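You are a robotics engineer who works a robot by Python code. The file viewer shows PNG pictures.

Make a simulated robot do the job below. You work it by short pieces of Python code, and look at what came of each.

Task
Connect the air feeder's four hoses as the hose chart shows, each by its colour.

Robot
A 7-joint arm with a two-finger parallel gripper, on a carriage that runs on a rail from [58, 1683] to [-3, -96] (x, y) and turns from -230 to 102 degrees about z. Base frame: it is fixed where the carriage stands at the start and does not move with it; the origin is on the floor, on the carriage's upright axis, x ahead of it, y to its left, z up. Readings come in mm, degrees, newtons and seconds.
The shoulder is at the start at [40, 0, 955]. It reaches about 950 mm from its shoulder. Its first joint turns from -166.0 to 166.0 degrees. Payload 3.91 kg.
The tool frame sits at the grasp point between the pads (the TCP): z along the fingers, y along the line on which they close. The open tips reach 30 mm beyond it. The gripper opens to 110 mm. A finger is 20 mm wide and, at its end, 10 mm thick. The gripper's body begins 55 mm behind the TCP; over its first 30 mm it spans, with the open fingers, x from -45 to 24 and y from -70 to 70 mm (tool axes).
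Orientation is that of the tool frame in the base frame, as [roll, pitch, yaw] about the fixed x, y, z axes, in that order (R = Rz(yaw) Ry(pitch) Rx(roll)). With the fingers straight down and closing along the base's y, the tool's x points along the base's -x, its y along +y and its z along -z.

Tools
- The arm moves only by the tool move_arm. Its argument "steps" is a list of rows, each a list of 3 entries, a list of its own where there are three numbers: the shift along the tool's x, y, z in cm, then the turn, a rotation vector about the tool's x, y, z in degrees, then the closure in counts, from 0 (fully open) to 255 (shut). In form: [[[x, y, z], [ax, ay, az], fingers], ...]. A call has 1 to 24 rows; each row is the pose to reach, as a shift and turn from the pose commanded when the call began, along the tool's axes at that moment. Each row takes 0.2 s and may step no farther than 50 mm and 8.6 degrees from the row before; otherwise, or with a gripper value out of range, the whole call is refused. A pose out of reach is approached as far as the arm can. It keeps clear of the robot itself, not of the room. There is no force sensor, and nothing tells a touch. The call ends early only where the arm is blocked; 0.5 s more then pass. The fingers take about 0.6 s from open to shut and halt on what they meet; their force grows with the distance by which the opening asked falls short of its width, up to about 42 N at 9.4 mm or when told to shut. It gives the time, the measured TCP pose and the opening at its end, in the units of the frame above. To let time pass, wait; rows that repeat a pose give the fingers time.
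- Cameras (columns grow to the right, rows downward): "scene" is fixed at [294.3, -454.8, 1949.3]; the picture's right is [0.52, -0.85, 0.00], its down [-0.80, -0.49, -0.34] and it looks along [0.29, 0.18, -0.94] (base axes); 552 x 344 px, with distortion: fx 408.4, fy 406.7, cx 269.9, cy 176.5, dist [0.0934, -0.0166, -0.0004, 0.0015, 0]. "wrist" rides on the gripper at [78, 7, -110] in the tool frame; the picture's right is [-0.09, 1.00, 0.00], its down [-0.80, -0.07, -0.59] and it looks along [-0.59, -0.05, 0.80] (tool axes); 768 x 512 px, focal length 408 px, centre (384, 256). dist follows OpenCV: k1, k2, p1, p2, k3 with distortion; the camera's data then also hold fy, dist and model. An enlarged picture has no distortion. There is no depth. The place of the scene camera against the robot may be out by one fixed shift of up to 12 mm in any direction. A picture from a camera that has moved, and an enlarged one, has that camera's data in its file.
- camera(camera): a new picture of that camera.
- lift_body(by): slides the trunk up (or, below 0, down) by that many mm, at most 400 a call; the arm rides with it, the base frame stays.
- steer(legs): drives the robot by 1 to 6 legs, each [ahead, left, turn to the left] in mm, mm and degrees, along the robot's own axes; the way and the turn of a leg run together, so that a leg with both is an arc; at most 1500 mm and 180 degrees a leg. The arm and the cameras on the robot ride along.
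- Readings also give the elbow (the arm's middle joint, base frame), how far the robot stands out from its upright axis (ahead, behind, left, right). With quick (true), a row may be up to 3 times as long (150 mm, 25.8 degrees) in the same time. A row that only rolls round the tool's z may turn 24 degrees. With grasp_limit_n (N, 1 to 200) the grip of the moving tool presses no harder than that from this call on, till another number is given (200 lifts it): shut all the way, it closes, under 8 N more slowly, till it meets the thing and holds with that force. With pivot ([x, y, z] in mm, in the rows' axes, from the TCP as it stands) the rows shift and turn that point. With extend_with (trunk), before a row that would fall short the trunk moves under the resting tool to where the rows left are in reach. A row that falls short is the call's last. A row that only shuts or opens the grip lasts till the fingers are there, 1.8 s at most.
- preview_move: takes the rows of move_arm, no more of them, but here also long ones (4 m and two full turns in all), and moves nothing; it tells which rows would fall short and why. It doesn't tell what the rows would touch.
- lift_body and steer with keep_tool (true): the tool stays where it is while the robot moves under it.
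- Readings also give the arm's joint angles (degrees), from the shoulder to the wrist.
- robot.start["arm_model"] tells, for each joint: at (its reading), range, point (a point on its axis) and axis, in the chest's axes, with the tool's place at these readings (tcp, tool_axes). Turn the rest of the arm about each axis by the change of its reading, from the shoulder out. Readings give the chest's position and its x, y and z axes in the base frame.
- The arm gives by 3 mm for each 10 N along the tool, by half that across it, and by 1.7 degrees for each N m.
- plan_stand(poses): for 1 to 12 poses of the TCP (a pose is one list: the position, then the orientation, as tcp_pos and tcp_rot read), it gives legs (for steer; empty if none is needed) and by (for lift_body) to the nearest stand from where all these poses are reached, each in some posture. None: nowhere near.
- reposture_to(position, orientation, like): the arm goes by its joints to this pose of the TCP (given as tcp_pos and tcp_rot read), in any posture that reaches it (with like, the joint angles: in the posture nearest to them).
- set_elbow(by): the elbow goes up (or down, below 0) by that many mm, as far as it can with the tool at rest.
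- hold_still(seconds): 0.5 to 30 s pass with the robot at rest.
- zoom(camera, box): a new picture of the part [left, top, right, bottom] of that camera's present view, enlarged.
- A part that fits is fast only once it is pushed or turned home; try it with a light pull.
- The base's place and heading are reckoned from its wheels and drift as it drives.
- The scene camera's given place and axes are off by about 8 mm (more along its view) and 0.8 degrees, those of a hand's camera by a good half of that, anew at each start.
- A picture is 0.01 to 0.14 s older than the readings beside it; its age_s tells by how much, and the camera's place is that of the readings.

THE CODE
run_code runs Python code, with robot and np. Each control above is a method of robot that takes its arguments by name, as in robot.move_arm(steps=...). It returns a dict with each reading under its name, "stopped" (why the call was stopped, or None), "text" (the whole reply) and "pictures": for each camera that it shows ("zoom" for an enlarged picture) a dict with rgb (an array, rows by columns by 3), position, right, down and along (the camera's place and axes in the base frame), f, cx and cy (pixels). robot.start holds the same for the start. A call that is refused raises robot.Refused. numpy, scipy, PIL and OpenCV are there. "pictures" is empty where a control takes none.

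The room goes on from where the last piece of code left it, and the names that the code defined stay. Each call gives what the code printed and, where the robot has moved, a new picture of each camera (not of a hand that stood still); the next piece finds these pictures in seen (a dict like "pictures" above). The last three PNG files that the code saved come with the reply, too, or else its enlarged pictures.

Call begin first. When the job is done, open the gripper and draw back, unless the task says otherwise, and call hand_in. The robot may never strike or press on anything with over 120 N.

Request:
begin()

```text
The code runs in /workdir/runs/start0.
t: 0.0
tcp_pos: [189.9, -393.8, 1225.2]
tcp_rot: [-179.9, 0.0, 180.0]
opening: 110.0
joint angles: [69.0, 5.5, -0.2, 74.4, 0.0, 100.1, -69.1]
elbow: [64.2, -69.7, 1332.5]
trunk travel left (down, up): [-400.0, 190.0]
robot x, y, heading: [-3.6, -0.2, -0.2]
stands out: [240.0, 209.0, 1897.0, 464.0]
chest position: [0.2, -0.4, 954.4]
chest axes: [[1.0, 0.0, 0.0], [0.0, 1.0, 0.0], [0.0, 0.0, 1.0]]
at 0 s; pictures: scene, wrist
```

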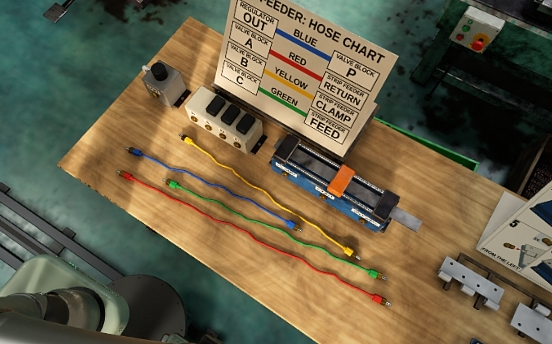

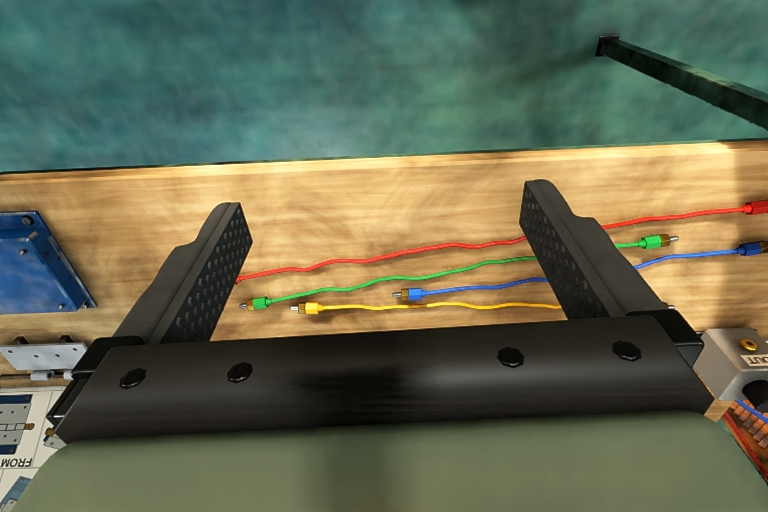

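```python
import pprint
print(robot.start.keys())
pprint.pprint({k:v for k,v in robot.start.items() if k not in ('pictures',)})
for k,p in robot.start['pictures'].items():
    print(k,{a:b for a,b in p.items() if a!='rgb'})
from PIL import Image
def save(p,name): Image.fromarray(p['rgb']).save(name)
for i,b in enumerate([[210,0,400,160],[130,50,280,165],[255,125,425,240]]):
    r=robot.zoom(camera='scene',box=b)
    p=r['pictures']['zoom']; print(p['rgb'].shape,{a:b for a,b in p.items() if a!='rgb'})
    save(p,f'z{i}.png')
```

```text
dict_keys(['stopped', 'text', 't', 'tcp_pos', 'tcp_rot', 'opening', 'joint angles', 'elbow', 'trunk travel left (down, up)', 'robot x, y, heading', 'stands out', 'chest position', 'chest axes', 'pictures', 'arm_model'])
{'arm_model': {'at': [68.97, 5.47, -0.17, 74.4, 0.01, 100.14, -69.14],
               'axis': [[0.0, 0.0, -1.0],
                        [0.9334, 0.3589, 0.0],
                        [0.0342, -0.089, 0.9954],
                        [0.9345, 0.3561, -0.0003],
                        [0.3506, -0.9199, 0.176],
                        [0.9344, 0.3561, -0.0001],
                        [-0.0001, 0.0, -1.0]],
               'point': [[40.0, 0.0, -160.0],
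                         [40.0, 0.0, 0.0],
                         [43.9, -10.1, 113.5],
                         [66.4, -69.0, 374.7],
                         [104.4, -168.7, 432.1],
                         [190.2, -393.9, 475.2],
                         [190.2, -393.9, 405.2]],
               'range': [[-164.0, 164.0],
                         [-84.0, 118.0],
                         [-147.0, 147.0],
                         [2.0, 147.0],
                         [-164.0, 164.0],
                         [-115.0, 115.0],
                         [-172.0, 172.0]],
               'slides': [False, False, False, False, False, False, False],
               'tcp': [190.2, -393.9, 270.2],
               'tool_axes': [[-1.0, 0.0, 0.0001],
                             [0.0, 1.0, 0.0],
                             [-0.0001, 0.0, -1.0]]},
 'chest axes': [[1.0, 0.0, 0.0], [0.0, 1.0, 0.0], [0.0, 0.0, 1.0]],
 'chest position': [0.2, -0.4, 954.4],
 'elbow': [64.2, -69.7, 1332.5],
 'joint angles': [69.0, 5.5, -0.2, 74.4, 0.0, 100.1, -69.1],
 'opening': 110.0,
 'robot x, y, heading': [-3.6, -0.2, -0.2],
 'stands out': [240.0, 209.0, 1897.0, 464.0],
 'stopped': None,
 't': 0.0,
 'tcp_pos': [189.9, -393.8, 1225.2],
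 'tcp_rot': [-179.9, 0.0, 180.0],
 'text': 't: 0.0\n'
         'tcp_pos: [189.9, -393.8, 1225.2]\n'
         'tcp_rot: [-179.9, 0.0, 180.0]\n'
         'opening: 110.0\n'
         'joint angles: [69.0, 5.5, -0.2, 74.4, 0.0, 100.1, -69.1]\n'
         'elbow: [64.2, -69.7, 1332.5]\n'
         'trunk travel left (down, up): [-400.0, 190.0]\n'
         'robot x, y, heading: [-3.6, -0.2, -0.2]\n'
         'stands out: [240.0, 209.0, 1897.0, 464.0]\n'
         'chest position: [0.2, -0.4, 954.4]\n'
         'chest axes: [[1.0, 0.0, 0.0], [0.0, 1.0, 0.0], [0.0, 0.0, 1.0]]',
 'trunk travel left (down, up)': [-400.0, 190.0]}
scene {'position': array([ 294.3, -454.8, 1949.3]), 'right': array([ 0.5209, -0.8536,  0.    ]), 'down': array([-0.8026, -0.4897, -0.3405]), 'along': array([ 0.2907,  0.1774, -0.9402]), 'f': 408.4, 'cx': 269.9, 'cy': 176.5, 'fy': 406.7, 'dist': array([ 0.0934, -0.0166, -0.0004,  0.0015,  0.    ]), 'model': 'radial', 'age_s': 0.102}
wrist {'position': array([ 112.4, -386.9, 1335.8]), 'right': array([ 8.89e-02,  9.96e-01, -8.00e-04]), 'down': array([ 0.8009, -0.0709,  0.5945]), 'along': array([ 0.5921, -0.0535, -0.8041]), 'f': 407.5, 'cx': 384.0, 'cy': 256.0, 'age_s': 0.096}
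(347, 552, 3) {'position': array([ 294.3, -454.8, 1949.3]), 'right': array([ 0.5209, -0.8536,  0.    ]), 'down': array([-0.8026, -0.4897, -0.3405]), 'along': array([ 0.2907,  0.1774, -0.9402]), 'f': 897.2, 'cx': 200.2, 'cy': 382.5, 'age_s': 0.102}
(347, 552, 3) {'position': array([ 294.3, -454.8, 1949.3]), 'right': array([ 0.5209, -0.8536,  0.    ]), 'down': array([-0.8026, -0.4897, -0.3405]), 'along': array([ 0.2907,  0.1774, -0.9402]), 'f': 1236.9, 'cx': 470.6, 'cy': 381.2, 'age_s': 0.102}
(347, 552, 3) {'position': array([ 294.3, -454.8, 1949.3]), 'right': array([ 0.5209, -0.8536,  0.    ]), 'down': array([-0.8026, -0.4897, -0.3405]), 'along': array([ 0.2907,  0.1774, -0.9402]), 'f': 1228.3, 'cx': 68.4, 'cy': 155.2, 'age_s': 0.102}
at 0 s; pictures: z0.png, z1.png, z2.png
```

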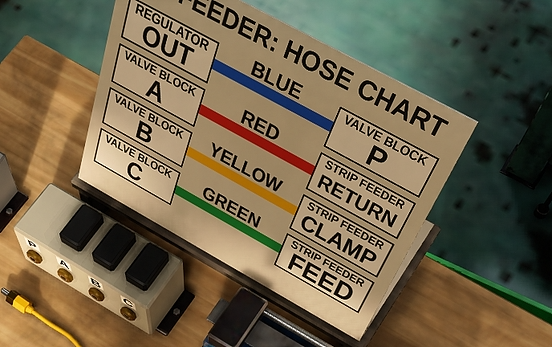

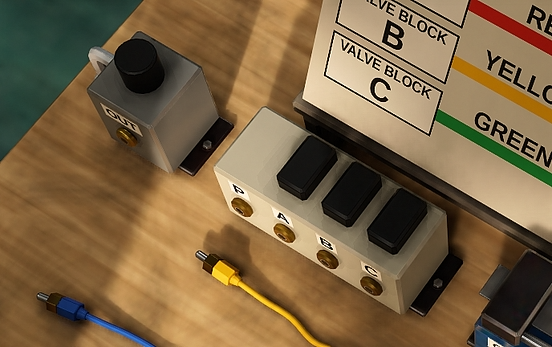

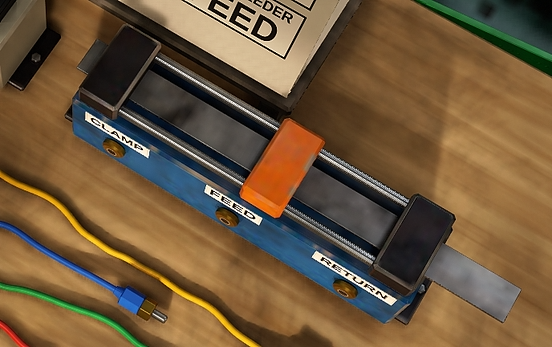

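```python
import cv2
from scipy.spatial.transform import Rotation as Rot
np.set_printoptions(precision=2,suppress=True,linewidth=150)
def ray(p,u,v):
    x=(u-p['cx'])/p['f']; y=(v-p['cy'])/p.get('fy',p['f'])
    if 'dist' in p and p['dist'] is not None:
        K=np.array([[p['f'],0,p['cx']],[0,p.get('fy',p['f']),p['cy']],[0,0,1]])
        x,y=cv2.undistortPoints(np.array([[[u,v]]],float),K,np.array(p['dist'],float))[0,0]
    d=x*np.array(p['right'])+y*np.array(p['down'])+np.array(p['along'])
    return np.array(p['position'],float),d/np.linalg.norm(d)
def proj(p,X):
    d=np.array(X,float)-p['position']
    x=d@p['right']/(d@p['along']); y=d@p['down']/(d@p['along'])
    if 'dist' in p and p['dist'] is not None:
        k1,k2,p1,p2,k3=p['dist']; r2=x*x+y*y; k=1+k1*r2+k2*r2*r2+k3*r2**3
        x,y=x*k+2*p1*x*y+p2*(r2+2*x*x), y*k+p1*(r2+2*y*y)+2*p2*x*y
    return np.array([p['cx']+p['f']*x,p['cy']+p.get('fy',p['f'])*y])
def onz(p,u,v,z):
    o,d=ray(p,u,v); return o+d*(z-o[2])/d[2]
def tri(obs):
    A=np.zeros((3,3));b=np.zeros(3);R=[]
    for p,u,v in obs:
        o,d=ray(p,u,v); M=np.eye(3)-np.outer(d,d); A+=M;b+=M@o;R.append((o,M))
    X=np.linalg.solve(A,b)
    return X,[round(float(np.linalg.norm(M@(X-o))),2) for o,M in R]
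S0=robot.start['pictures']['scene'];W0=robot.start['pictures']['wrist']
for n,s,w in [('green L',(173,184),(652,242)),('green R',(373,273),(261,303)),('yellow R',(348,252),(311,308)),('blue R',(290,224),(415,295)),('blue L',(137,153),(750,249))]:
    print(n,*tri([(S0,*s),(W0,*w)]))
r=robot.zoom(camera='scene',box=[100,120,220,200]); save(r['pictures']['zoom'],'z0.png')
r=robot.zoom(camera='scene',box=[270,205,410,315]); save(r['pictures']['zoom'],'z1.png')
r=robot.zoom(camera='wrist',box=[220,255,440,335]); save(r['pictures']['zoom'],'z2.png')
```

```text
green L [472.68 -31.83 856.98] [4.45, 4.45]
green R [ 541.11 -618.95  858.24] [3.62, 3.62]
yellow R [ 554.6  -539.73  862.74] [4.01, 4.01]
blue R [ 540.67 -372.53  862.93] [4.61, 4.61]
blue L [496.47 111.24 858.13] [4.36, 4.36]
at 0 s; pictures: z0.png, z1.png, z2.png
```

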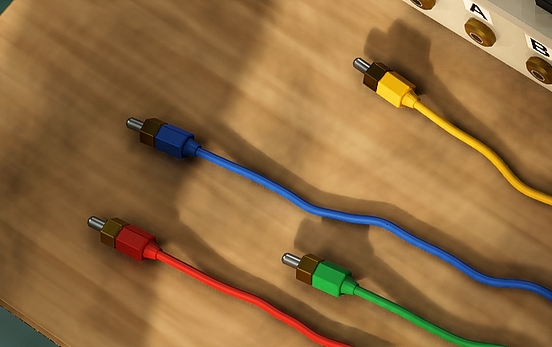

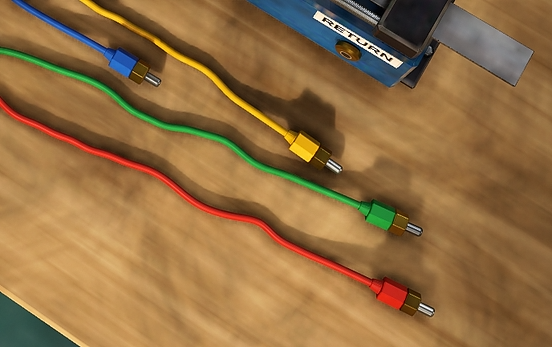

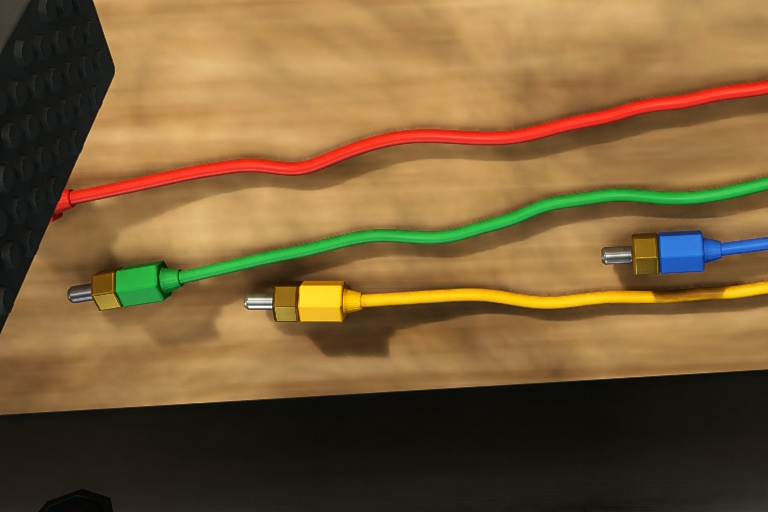

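```python
def projN(p,X):
    d=X-p['position']; zz=d@p['along']
    x=d@p['right']/zz; y=d@p['down']/zz
    if 'dist' in p and p['dist'] is not None:
        k1,k2,p1,p2,k3=p['dist']; r2=x*x+y*y; k=1+k1*r2+k2*r2*r2+k3*r2**3
        x,y=x*k+2*p1*x*y+p2*(r2+2*x*x), y*k+p1*(r2+2*y*y)+2*p2*x*y
    return p['cx']+p['f']*x,p['cy']+p.get('fy',p['f'])*y
def plan(p,z=855,xr=(300,950),yr=(-850,350),s=1.0,name='plan.png',grid=100):
    xs=np.arange(xr[1],xr[0],-1/s); ys=np.arange(yr[1],yr[0],-1/s)
    X,Y=np.meshgrid(xs,ys,indexing='ij')
    u,v=projN(p,np.stack([X,Y,np.full_like(X,z)],-1))
    im=cv2.remap(p['rgb'],u.astype(np.float32),v.astype(np.float32),cv2.INTER_CUBIC)
    if grid:
        for x in range(int(np.ceil(xr[0]/grid))*grid,int(xr[1]),grid):
            r=int((xr[1]-x)*s); im[r:r+1,::4]=255; cv2.putText(im,str(x),(0,r),0,0.4,(255,255,255),1)
        for y in range(int(np.ceil(yr[0]/grid))*grid,int(yr[1]),grid):
            c=int((yr[1]-y)*s); im[::4,c:c+1]=255; cv2.putText(im,str(y),(c,12),0,0.4,(255,255,255),1)
    if name: Image.fromarray(im).save(name)
    return im
plan(S0);
```

```text
at 0 s; pictures: plan.png
```

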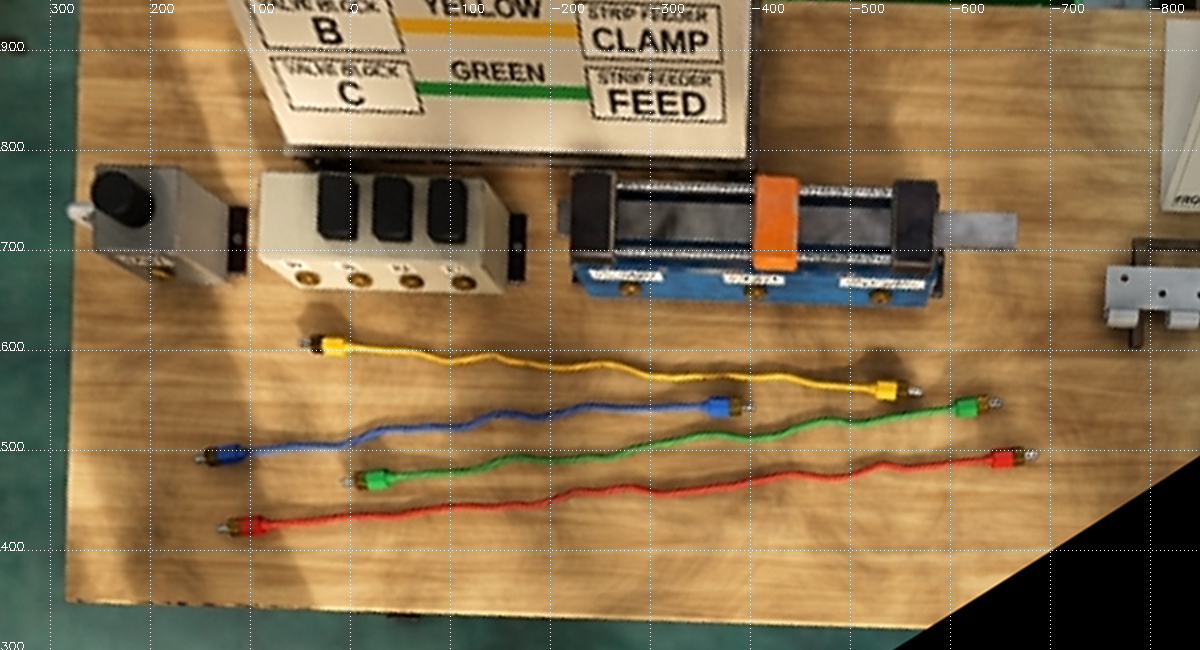

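```python
def Rrpy(r): return Rot.from_euler('xyz',r,degrees=True).as_matrix()
def rpy(R): return Rot.from_matrix(R).as_euler('xyz',degrees=True)
R0=np.array([[-1,0,0],[0,1,0],[0,0,-1.]])
def ori(yaw=0,tilt=0,roll=0):
    # yaw: heading of the tool's -x; tilt: fingers lean forward; roll about heading axis
    return Rot.from_euler('z',yaw,degrees=True).as_matrix()@Rot.from_euler('x',roll,degrees=True).as_matrix()@Rot.from_euler('y',-tilt,degrees=True).as_matrix()@R0
print(ori(0,30))
class St: pass
st=St(); st.p=np.array(robot.start['tcp_pos'],float); st.R=Rrpy(robot.start['tcp_rot']); st.g=0; st.last=robot.start
def sync(r=None):
    r=r or st.last
    st.p=np.array(r['tcp_pos'],float); st.R=Rrpy(r['tcp_rot'])
def rows_to(wps,step=40,ang=7.5):
    out=[];p,R,g=st.p,st.R,st.g
    for w in wps:
        p1=np.array(w[0],float) if w[0] is not None else p; R1=w[1] if w[1] is not None else R; g1=w[2] if len(w)>2 and w[2] is not None else g
        rv=Rot.from_matrix(R.T@R1).as_rotvec()
        n=max(1,int(np.ceil(np.linalg.norm(p1-p)/step)),int(np.ceil(np.degrees(np.linalg.norm(rv))/ang)))
        for i in range(1,n+1):
            out.append((p+(p1-p)*i/n,R@Rot.from_rotvec(rv*i/n).as_matrix(),g1))
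        p,R,g=p1,R1,g1
    return out
def enc(rows):
    return [[[float(a) for a in st.R.T@(p-st.p)/10],[float(a) for a in Rot.from_matrix(st.R.T@R).as_rotvec(degrees=True)],int(g)] for p,R,g in rows]
def path(wps,step=40,ang=7.5,quiet=False,**kw):
    rows=rows_to(wps,step,ang)
    while rows:
        ch,rows=rows[:24],rows[24:]
        r=robot.move_arm(steps=enc(ch),**kw); st.last=r
        st.p,st.R,st.g=ch[-1]
        e=np.array(r['tcp_pos'])-st.p; ea=Rot.from_matrix(Rrpy(r['tcp_rot'])@st.R.T).as_rotvec(degrees=True)
        if r['stopped']:
            print('STOPPED',r['stopped'],r['text']); sync(r); return r
    if not quiet: print('t',r['t'],'tcp',r['tcp_pos'],'err',e,'angerr',ea,'open',r['opening'],'q',r['joint angles'])
    return r
def go(p=None,R=None,g=None,**kw): return path([(p,R,g)],**kw)
def prev(wps):
    r=robot.preview_move(steps=enc([(np.array(w[0],float),w[1],st.g) for w in wps])); print(r['text'])
prev([([600,-525,1000],ori(0,25)),([640,-525,915],ori(0,25))])
prev([([492,-650,1000],ori(-90,25)),([492,-650,880],ori(-90,25))])
print(robot.plan_stand(poses=[[640,-525,915,*rpy(ori(0,25))],[492,-650,880,*rpy(ori(-90,25))],[640,160,915,*rpy(ori(0,25))],[425,100,880,*rpy(ori(90,25))]])['text'])
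```

```text
[[-0.87  0.    0.5 ]
 [ 0.    1.    0.  ]
 [-0.5   0.   -0.87]]
would fall short: row 2 (row 2: the arm is stretched; short by 23.0 mm and 0.0 degrees; the last pose is in reach with the trunk moved by 50.0 mm; with extend_with the robot looks for a place from which the rows are in reach)
would fall short: row 1, 2 (row 1: the arm is stretched; short by 20.0 mm and 4.0 degrees; another posture of the arm reaches the last pose; with extend_with the robot looks for a place from which the rows are in reach)
legs: [[-3.5, -100.0, 0.0]]
by: 100.0
at 0 s; pictures: scene, wrist
```

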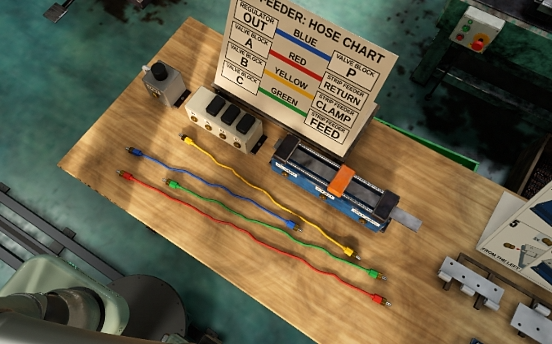

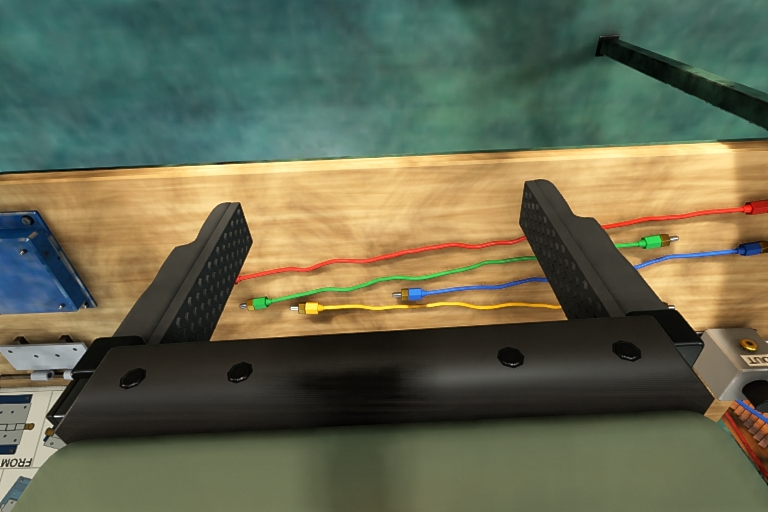

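```python
r=robot.steer(legs=[[-3,-85,0]]); print(r['text'])
r=robot.lift_body(by=100); print(r['text']); st.last=r; sync()
prev([([400,-300,1250],ori(0,15)),([520,-60,1080],ori(0,25))])
```

```text
t: 1.3
tcp_pos: [186.3, -478.6, 1225.8]
tcp_rot: [-179.9, 0.0, 179.9]
opening: 110.0
joint angles: [69.0, 5.5, -0.2, 74.4, 0.0, 100.1, -69.1]
elbow: [61.8, -156.1, 1328.0]
trunk travel left (down, up): [-400.0, 190.0]
robot x, y, heading: [-1.1, -85.3, -0.2]
stands out: [240.0, 209.0, 1982.0, 464.0]
chest position: [-2.3, -84.6, 955.3]
chest axes: [[1.0, -0.0024, 0.0001], [0.0024, 1.0, -0.0001], [-0.0001, 0.0001, 1.0]]
t: 3.1
tcp_pos: [187.2, -478.8, 1325.3]
tcp_rot: [-179.9, 0.0, 179.9]
opening: 110.0
joint angles: [69.2, 5.4, 0.1, 74.5, 0.0, 100.1, -69.1]
elbow: [60.0, -155.9, 1429.3]
trunk travel left (down, up): [-500.0, 90.0]
robot x, y, heading: [-1.1, -85.8, -0.2]
stands out: [240.0, 209.0, 1982.0, 464.0]
chest position: [-3.3, -84.3, 1055.4]
chest axes: [[1.0, -0.0024, 0.0], [0.0024, 1.0, 0.0], [0.0, 0.0, 1.0]]
every row is in reach
at 3 s; pictures: scene, wrist
```

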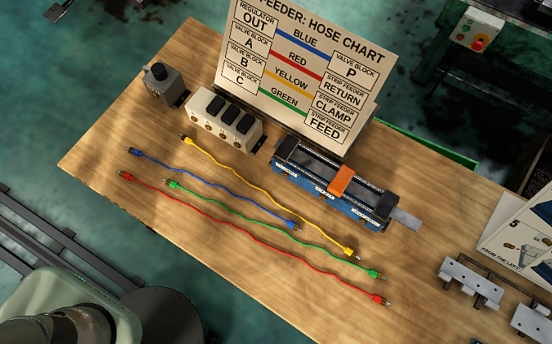

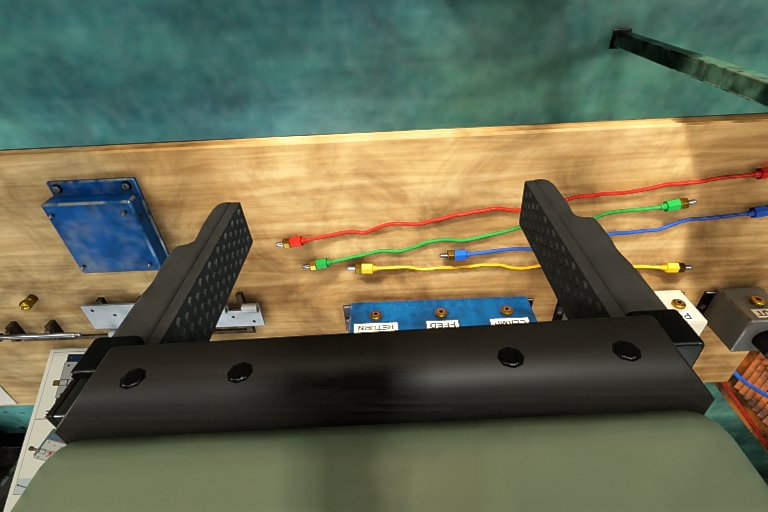

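```python
V={}
def snap(name=None):
    r=robot.camera(camera='wrist'); p=r['pictures']['wrist']
    p['tcp']=np.array(r.get('tcp_pos',st.last['tcp_pos']),float); p['R']=Rrpy(r.get('tcp_rot',st.last['tcp_rot']))
    if name: V[name]=p
    return p
r=path([([400,-300,1250],ori(0,15)),([520,-60,1030],ori(0,25))])
print(r['pictures'].keys())
r=robot.camera(camera='wrist'); print(r['text'])
p=snap('a')
```

```text
t 7.0 tcp [519.5, -60.3, 1030.5] err [-0.5 -0.3  0.5] angerr [ 0.09  0.2  -0.06] open 110.0 q [26.2, 11.1, 32.9, 121.2, -18.5, 25.7, 19.8]
dict_keys([])
taken
at 7 s; pictures: scene, wrist
```

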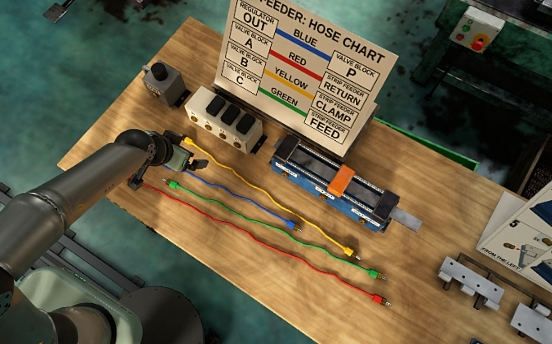

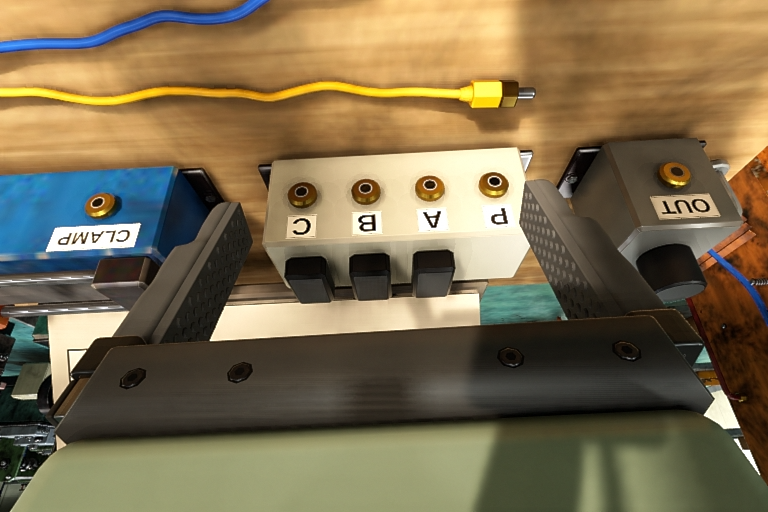

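```python
def zoomw(box,name=None,rot=True):
    r=robot.zoom(camera='wrist',box=[int(b) for b in box]); p=r['pictures']['zoom']
    p['tcp']=np.array(st.last['tcp_pos'],float); p['R']=Rrpy(st.last['tcp_rot'])
    if name: save(p,name)
    return p
go([570,-60,960],ori(0,25)); snap('b'); save(V['b'],'b.png')
zoomw([290,130,480,260],'z0.png')
go([560,-10,990],ori(-25,15)); snap('c')
go([560,-110,980],ori(25,35)); snap('d'); save(V['d'],'d.png')
```

```text
t 8.0 tcp [568.0, -59.1, 960.8] err [-2.   0.9  0.8] angerr [ 0.09  0.2  -0.06] open 110.0 q [15.0, 23.9, 22.1, 116.1, -31.9, 19.3, 31.5]
t 9.3 tcp [560.4, -8.7, 989.6] err [ 0.4  1.3 -0.4] angerr [ 0.09 -0.26  0.15] open 110.0 q [1.6, 23.8, 16.7, 106.8, -24.7, 40.6, 55.4]
t 11.4 tcp [559.4, -108.3, 978.8] err [-0.6  1.7 -1.2] angerr [-0.01  0.22  0.16] open 110.0 q [55.0, 29.9, 54.7, 120.6, -21.2, 12.0, -16.4]
at 11 s; pictures: scene, wrist, b.png, z0.png, d.png
```

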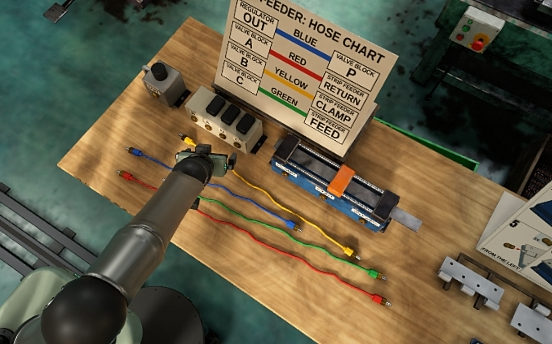

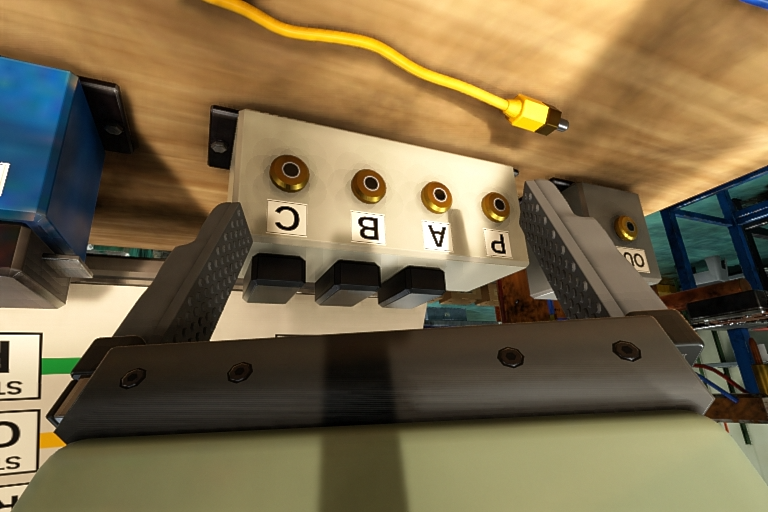

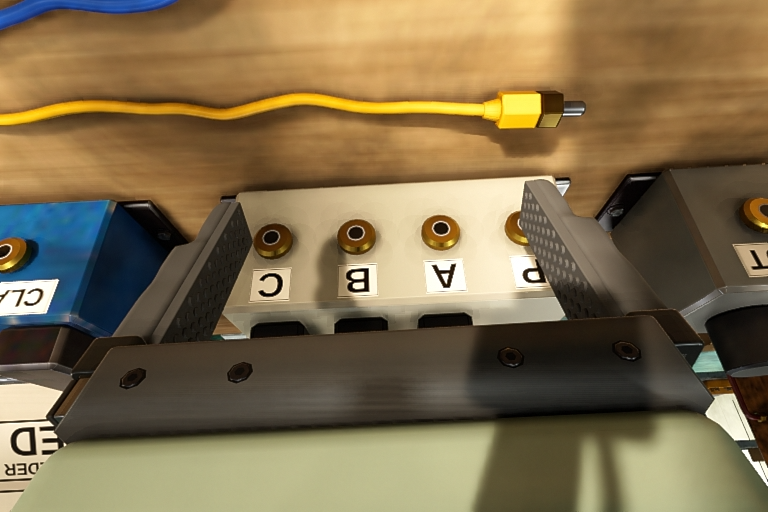

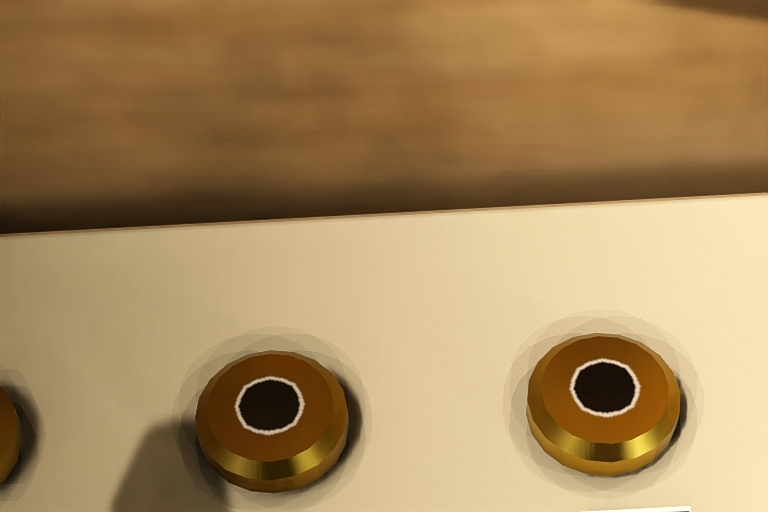

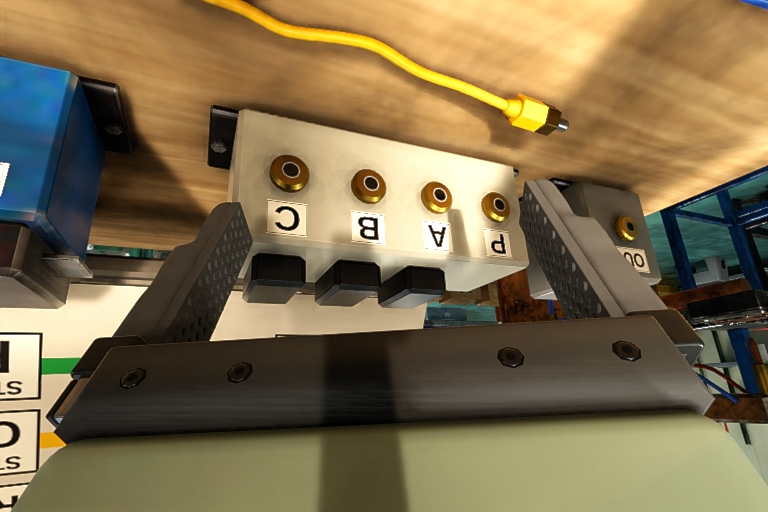

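```python
for k,p in V.items():
    print(k,p['R'].T@(p['position']-p['tcp']), p['R'].T@p['right'],p['R'].T@p['along'],p['f'])
P0={}
for n,o in {'C':[('a',302,191),('b',272,237),('d',290,170)],'B':[('a',366,188),('b',357,232),('d',372,183)],'A':[('a',430,185),('b',440,228),('d',440,195)],'P':[('a',495,182),('d',499,205)],'CLAMP':[('a',97,202),('b',4,251)],'OUT':[('a',677,172),('d',632,227)]}.items():
    X,e=tri([(V[k],u,v) for k,u,v in o]); P0[n]=X; print(n,X,e)
go([560,-100,1020],ori(0,20))
r=robot.lift_body(by=-90,keep_tool=True); print(r['text']); st.last=r; sync()
```

```text
a [  77.89    6.29 -111.33] [-0.09  1.   -0.  ] [-0.59 -0.05  0.81] 407.5
b [  76.76    7.19 -109.26] [-0.09  1.    0.  ] [-0.59 -0.05  0.8 ] 407.5
c [  77.88    7.44 -110.98] [-0.09  1.   -0.  ] [-0.59 -0.05  0.8 ] 407.5
d [  76.38    6.28 -110.31] [-0.09  1.    0.  ] [-0.59 -0.05  0.8 ] 407.5
C [ 644.05 -127.53  904.79] [1.3, 1.01, 0.99]
B [645.32 -79.   905.2 ] [0.88, 0.89, 0.65]
A [647.58 -31.63 905.43] [0.4, 0.32, 0.72]
P [652.09  17.62 904.26] [0.59, 0.59]
CLAMP [ 647.22 -294.42  896.7 ] [1.35, 1.35]
OUT [657.12 153.6  904.66] [0.5, 0.5]
t 12.6 tcp [559.9, -99.8, 1021.3] err [-0.1  0.2  1.3] angerr [-0.19 -0.   -0.07] open 110.0 q [31.9, 20.3, 36.2, 111.4, -22.3, 33.6, 17.2]
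t: 14.5
tcp_pos: [559.8, -99.3, 1021.1]
tcp_rot: [-179.8, 20.0, -179.9]
opening: 110.0
joint angles: [37.0, 14.3, 41.6, 104.0, -14.4, 45.8, 10.1]
elbow: [148.5, -137.4, 1326.2]
trunk travel left (down, up): [-410.0, 180.0]
robot x, y, heading: [-1.1, -85.8, -0.2]
stands out: [585.0, 209.0, 1982.0, 224.0]
chest position: [-2.0, -86.3, 967.5]
chest axes: [[1.0, -0.0024, 0.0], [0.0024, 1.0, 0.0], [0.0, 0.0, 1.0]]
at 14 s; pictures: scene, wrist
```

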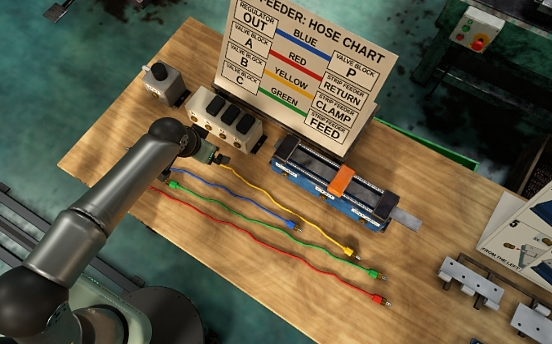

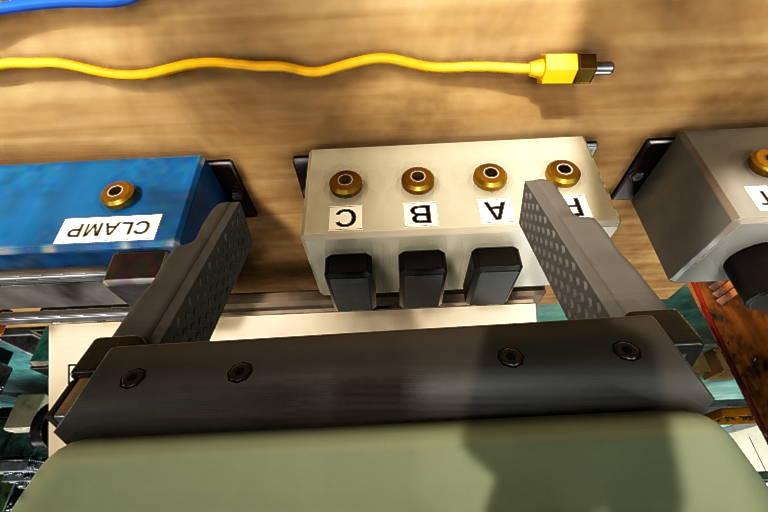

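```python
def snap(name=None):
    r=robot.camera(camera='wrist'); p=r['pictures']['wrist']
    p['tcp']=np.array(st.last['tcp_pos'],float); p['R']=Rrpy(st.last['tcp_rot']); p['cp']=st.p.copy(); p['cR']=st.R.copy()
    if name: V[name]=p
    return p
views=[([560,-100,1000],(0,20,0)),([580,-55,950],(0,25,0)),([560,-10,980],(-30,20,0)),([560,-110,980],(30,25,0)),([550,-50,1020],(0,10,0)),
([550,-50,960],(0,35,15)),([550,-50,960],(0,35,-15)),([560,80,980],(0,25,0)),([585,150,955],(0,25,0)),([560,110,980],(25,20,0)),([560,170,980],(-25,20,0)),
([550,-200,990],(0,25,0)),([580,-295,950],(0,25,0)),([560,-310,980],(-25,25,0)),([575,-410,950],(0,25,0)),([560,-400,980],(25,25,0)),([560,-470,980],(-25,25,0)),([575,-525,950],(0,25,0)),([520,-410,1020],(0,20,0))]
for i,(pp,o) in enumerate(views):
    r=go(pp,ori(*o))
    if r['stopped']: break
    snap(f'v{i}')
ims=[cv2.resize(V[f'v{i}']['rgb'],(384,256)) for i in range(len(views)) if f'v{i}' in V]
while len(ims)%4: ims.append(np.zeros_like(ims[0]))
Image.fromarray(np.vstack([np.hstack(ims[i:i+4]) for i in range(0,len(ims),4)])).save('m.png')
```

```text
t 15.2 tcp [558.5, -97.3, 999.5] err [-1.5  2.7 -0.5] angerr [ 0.28  0.3  -0.1 ] open 110.0 q [36.3, 15.6, 40.8, 106.0, -15.3, 43.0, 11.1]
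t 16.1 tcp [578.9, -55.0, 952.7] err [-1.1  0.   2.7] angerr [0.36 0.1  0.07] open 110.0 q [25.8, 19.5, 35.3, 109.9, -25.8, 31.2, 25.0]
t 17.6 tcp [561.4, -9.3, 981.7] err [1.4 0.7 1.7] angerr [ 0.33 -0.19  0.04] open 110.0 q [7.9, 18.2, 26.1, 103.1, -29.2, 49.5, 63.0]
t 19.9 tcp [561.6, -108.8, 978.6] err [ 1.6  1.2 -1.4] angerr [0.08 0.05 0.14] open 110.0 q [51.2, 20.6, 51.9, 107.9, -3.5, 38.0, -32.0]
t 21.5 tcp [552.3, -49.8, 1018.4] err [ 2.3  0.2 -1.6] angerr [ 0.2  -0.   -0.17] open 110.0 q [26.8, 17.8, 38.4, 97.6, -14.5, 59.0, 15.8]
t 22.8 tcp [552.4, -51.4, 960.0] err [ 2.4 -1.4  0. ] angerr [ 0.16  0.02 -0.12] open 110.0 q [45.3, 14.5, 49.5, 121.6, 7.4, 13.2, -2.3]
t 24.0 tcp [550.4, -50.4, 959.5] err [ 0.4 -0.4 -0.5] angerr [ 0.18 -0.02 -0.05] open 110.0 q [-2.6, 11.0, 9.6, 120.6, -55.0, 25.1, 52.8]
t 25.2 tcp [558.4, 79.5, 979.5] err [-1.6 -0.5 -0.5] angerr [ 0.36  0.2  -0.13] open 110.0 q [-2.6, 16.5, 21.7, 106.1, -24.8, 37.4, 39.3]
t 26.2 tcp [585.0, 150.3, 954.4] err [ 0.   0.3 -0.6] angerr [ 0.36  0.2  -0.03] open 110.0 q [-10.6, 25.7, 21.6, 97.1, -32.5, 40.4, 50.1]
t 27.5 tcp [561.1, 110.5, 981.0] err [1.1 0.5 1. ] angerr [ 0.64 -0.03  0.21] open 110.0 q [9.4, 21.6, 36.7, 100.7, -17.1, 42.2, 8.5]
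t 29.3 tcp [561.5, 170.8, 980.0] err [1.5 0.8 0. ] angerr [ 0.34  0.06 -0.2 ] open 110.0 q [-19.0, 26.6, 17.7, 89.4, -29.5, 57.8, 73.6]
t 31.7 tcp [550.5, -202.4, 989.1] err [ 0.5 -2.4 -0.9] angerr [0.45 0.2  0.01] open 110.0 q [34.6, 12.7, 22.0, 109.3, 2.6, 34.8, -15.8]
t 32.7 tcp [577.2, -293.0, 948.0] err [-2.8  2.  -2. ] angerr [ 0.27  0.1  -0.07] open 110.0 q [40.7, 23.6, 20.4, 101.2, 3.6, 33.8, -26.1]
t 33.9 tcp [561.4, -309.0, 978.7] err [ 1.4  1.  -1.3] angerr [ 0.29  0.19 -0.02] open 110.0 q [28.1, 18.2, 6.5, 102.3, -5.0, 34.9, 5.9]
t 35.8 tcp [576.7, -408.3, 947.6] err [ 1.7  1.7 -2.4] angerr [ 0.63 -0.2  -0.1 ] open 110.0 q [49.7, 31.5, 20.0, 88.8, 6.1, 40.7, -38.2]
t 37.1 tcp [561.3, -399.7, 977.7] err [ 1.3  0.3 -2.3] angerr [ 0.12 -0.05  0.24] open 110.0 q [59.4, 33.3, 31.6, 83.9, 5.8, 53.9, -62.3]
t 38.9 tcp [561.8, -469.1, 977.3] err [ 1.8  0.9 -2.7] angerr [0.62 0.04 0.15] open 110.0 q [44.6, 30.1, 9.7, 84.2, 1.0, 41.9, -12.9]
t 40.2 tcp [574.5, -522.6, 947.9] err [-0.5  2.4 -2.1] angerr [ 0.27  0.2  -0.17] open 110.0 q [55.7, 42.8, 20.7, 69.1, 3.6, 51.5, -44.4]
t 41.5 tcp [519.3, -411.4, 1017.9] err [-0.7 -1.4 -2.1] angerr [ 0.28 -0.2  -0.3 ] open 110.0 q [53.9, 22.8, 21.0, 89.3, 4.7, 52.9, -37.7]
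at 42 s; pictures: scene, wrist, m.png
```

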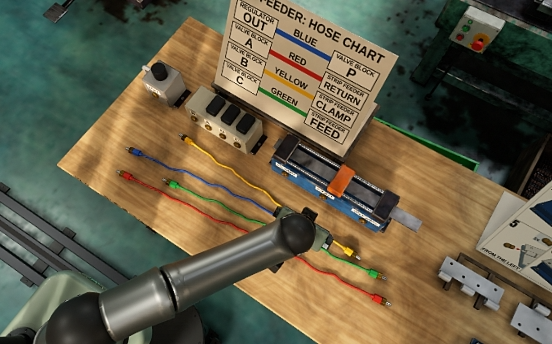

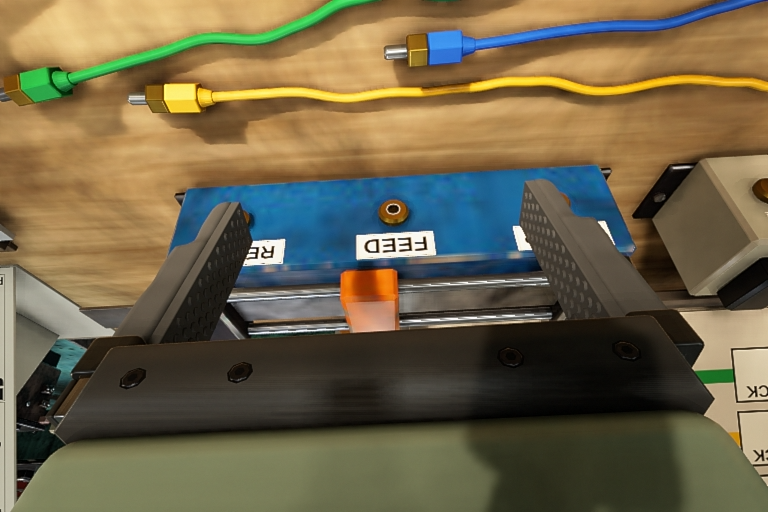

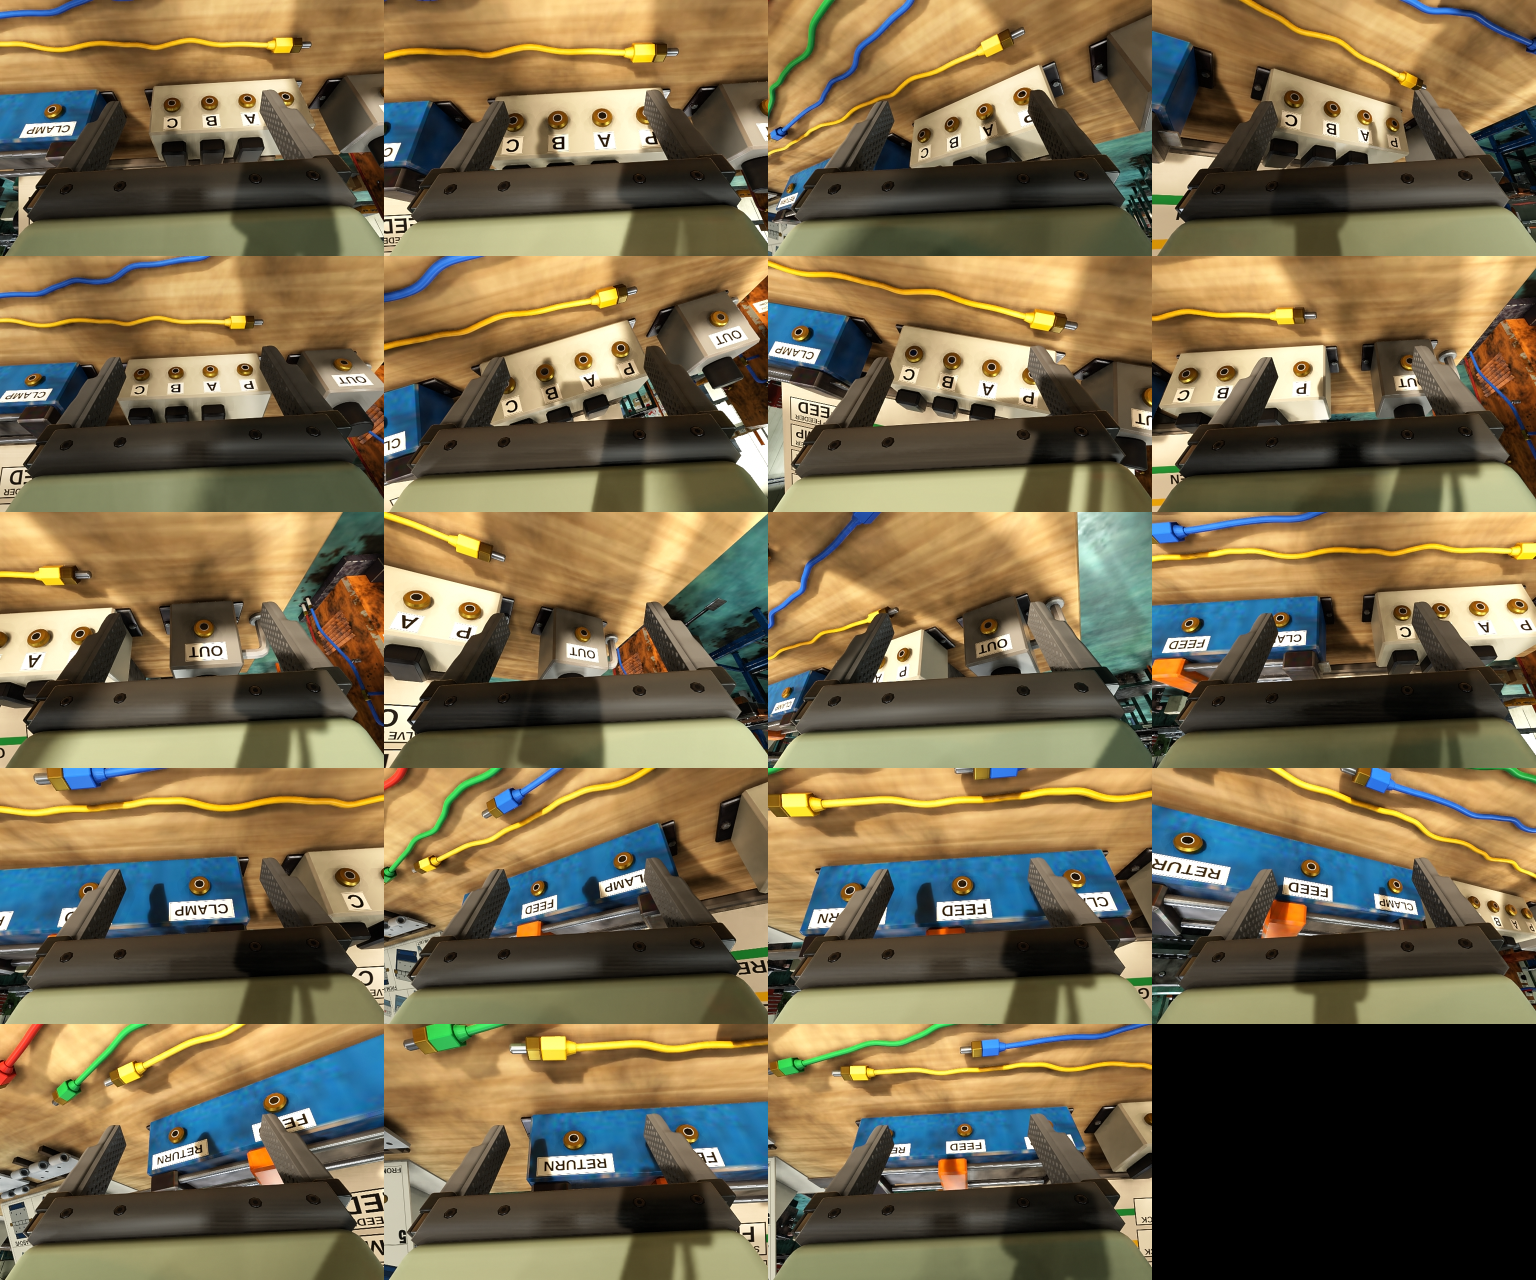

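```python
P0['FEED']=tri([(V['v14'],2*(962-768),2*(884-768)),(V['v13'],2*(536-384),2*(887-768)),(V['v18'],394,209)])[0]
P0['RETURN']=tri([(V['v17'],2*(573-384),2*(1138-1024)),(V['v16'],2*(175),2*(1134-1024)),(V['v15'],2*(1187-1152),2*(841-768))])[0]
print(P0)
def patch(p,X,h=16,s=5):
    a=np.arange(-h*s,h*s+1)/s
    A,B=np.meshgrid(a,a)
    pts=np.stack([np.full_like(A,X[0]),X[1]-A,X[2]-B],-1)
    u,v=projN(p,pts)
    return cv2.remap(p['rgb'],u.astype(np.float32),v.astype(np.float32),cv2.INTER_CUBIC),pts
def detport(p,X,h=14,s=5):
    u,v=proj(p,X)
    H,W=p['rgb'].shape[:2]
    if not(12<u<W-12 and 12<v<H-12) or (X-p['position'])@p['along']<0: return None
    im,pts=patch(p,X,h,s)
    a=np.arange(-7*s,7*s+1)/s; rr=np.hypot(*np.meshgrid(a,a))
    T=np.exp(-((rr-4.75)/0.6)**2).astype(np.float32)
    T2=np.clip((rr-4.2)/0.8+.5,0,1).astype(np.float32)
    m1=cv2.matchTemplate(im[...,2].astype(np.float32),T,cv2.TM_CCOEFF_NORMED)
    m2=cv2.matchTemplate(im[...,0].astype(np.float32),T2+T,cv2.TM_CCOEFF_NORMED)
    m=(m1+m2)/2
    i,j=np.unravel_index(m.argmax(),m.shape)
    Y=pts[i+7*s,j+7*s]
    cv2.circle(im,(int(j+7*s),int(i+7*s)),2,(0,255,0),-1)
    return proj(p,Y),m.max(),im
OBS=[];tiles=[]
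for k,p in V.items():
    if not k.startswith('v'): continue
    for n,X in P0.items():
        d=detport(p,X)
        if d is None: continue
        if d[1]>0.6:
            OBS.append((k,n,*d[0])); t=d[2].copy(); cv2.putText(t,f'{k} {n} {d[1]:.2f}',(0,12),0,0.4,(255,255,255),1); tiles.append(t)
print(len(OBS))
while len(tiles)%10: tiles.append(np.zeros_like(tiles[0]))
Image.fromarray(np.vstack([np.hstack(tiles[i:i+10]) for i in range(0,len(tiles),10)])).save('m.png')
```

```text
{'C': array([ 644.05, -127.53,  904.79]), 'B': array([645.32, -79.  , 905.2 ]), 'A': array([647.58, -31.63, 905.43]), 'P': array([652.09,  17.62, 904.26]), 'CLAMP': array([ 647.22, -294.42,  896.7 ]), 'OUT': array([657.12, 153.6 , 904.66]), 'FEED': array([ 636.07, -408.83,  903.05]), 'RETURN': array([ 637.42, -529.67,  900.31])}
61
at 42 s; pictures: m.png
```

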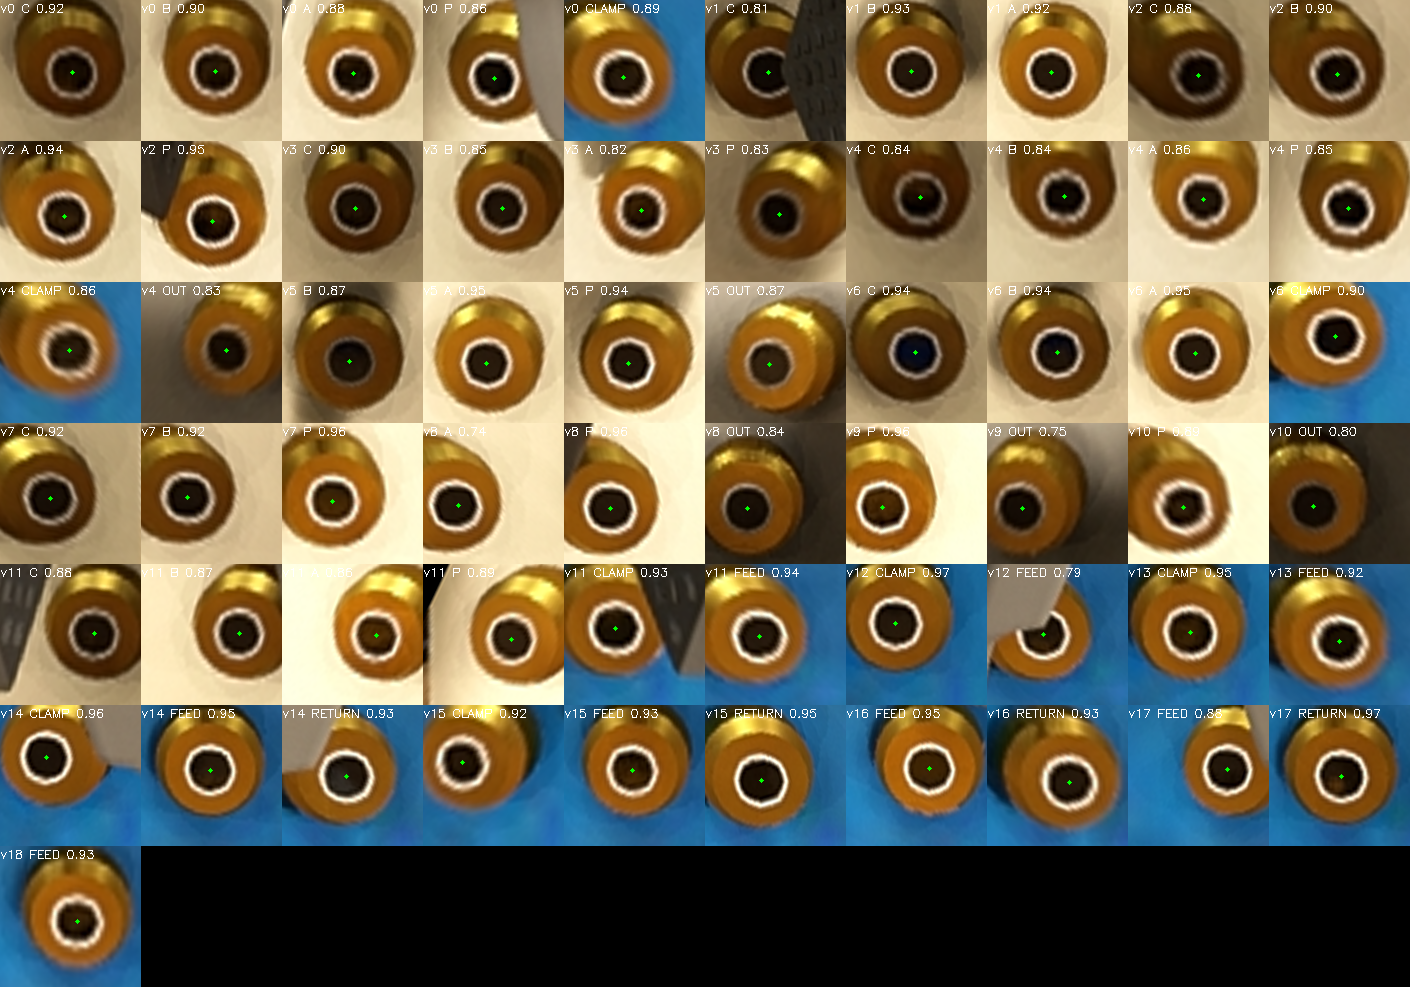

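```python
from scipy.optimize import least_squares
names=list(P0)
vs=[V[k] for k in V if k.startswith('v')]
def camM(p): return np.stack([p['right'],p['down'],p['along']],1)
c_nom=np.mean([p['R'].T@(p['position']-p['tcp']) for p in vs],0)
M_nom=Rot.from_matrix([p['R'].T@camM(p) for p in vs]).mean().as_matrix()
print(c_nom,np.std([p['R'].T@(p['position']-p['tcp']) for p in vs],0)); print(M_nom)
def toolpose(p,src):
    if src=='read': return p['tcp'],p['R']
    if src=='cmd': return p['cp'],p['cR']
    R=Rot.from_matrix(camM(p)@M_nom.T).as_matrix(); return p['position']-R@c_nom,R
def mk(t,R,c,M,f=407.5):
    C=R@M; return dict(position=t+R@c,right=C[:,0],down=C[:,1],along=C[:,2],f=f,cx=384.,cy=256.)
FIT={}
for src in ['read','cmd','cam']:
  for ff in (0,1):
    def res(x):
        c=c_nom+x[:3]; M=M_nom@Rot.from_rotvec(x[3:6],degrees=True).as_matrix(); P=x[7:].reshape(-1,3)
        out=[]
        for k,n,u,v in OBS:
            out+=list(proj(mk(*toolpose(V[k],src),c,M,407.5+x[6]*ff),P[names.index(n)])-[u,v])
        return np.r_[out,x[:3]/8,x[3:6],x[6]/20]
    s=least_squares(res,np.r_[np.zeros(7),np.concatenate([P0[n] for n in names])])
    print(src,ff,'rms',np.sqrt(np.mean(s.fun[:-7]**2)),s.x[:7]); FIT[src,ff]=s.x
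    if ff==0: print(s.x[7:].reshape(-1,3).T)
```

```text
[  77.61    6.78 -110.08] [0.73 0.89 0.82]
[[-0.09 -0.8  -0.59]
 [ 1.   -0.07 -0.05]
 [ 0.   -0.59  0.8 ]]
read 0 rms 0.9151598122365745 [ 7.7  -0.72 -3.69 -0.41  0.54 -0.21 -0.  ]
[[ 643.85  645.73  647.28  649.61  639.05  655.99  634.84  630.86]
 [-128.5   -78.78  -29.01   21.31 -288.36  161.22 -408.2  -527.62]
 [ 901.38  901.2   901.36  900.85  900.99  899.99  901.21  901.34]]
read 1 rms 0.915322151356606 [ 7.38 -0.74 -3.18 -0.42  0.54 -0.21 -1.05]
cmd 0 rms 1.5588040543157669 [ 6.11  2.63 -6.31 -0.21  0.14 -0.06  0.  ]
[[ 643.68  645.58  646.1   648.73  638.51  653.66  635.57  628.08]
 [-127.34  -77.38  -27.9    21.93 -288.    161.99 -408.   -527.49]
 [ 903.71  903.3   904.02  903.59  904.95  903.04  904.84  907.11]]
cmd 1 rms 1.5505331230769157 [ 7.73  2.8  -8.92 -0.18  0.12 -0.06  5.32]
cam 0 rms 1.0170342540144077 [ 5.08  0.18 -3.52 -0.09  0.51 -0.23  0.  ]
[[ 646.15  647.86  649.05  651.28  640.69  656.54  636.69  634.62]
 [-127.59  -77.68  -27.97   22.36 -287.7   161.95 -407.5  -528.09]
 [ 901.13  901.04  901.33  900.67  900.9   900.21  900.81  899.65]]
cam 1 rms 1.0169761876986405 [ 5.12  0.18 -3.58 -0.09  0.51 -0.23  0.13]
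at 42 s; pictures: none, as the robot has not moved
```

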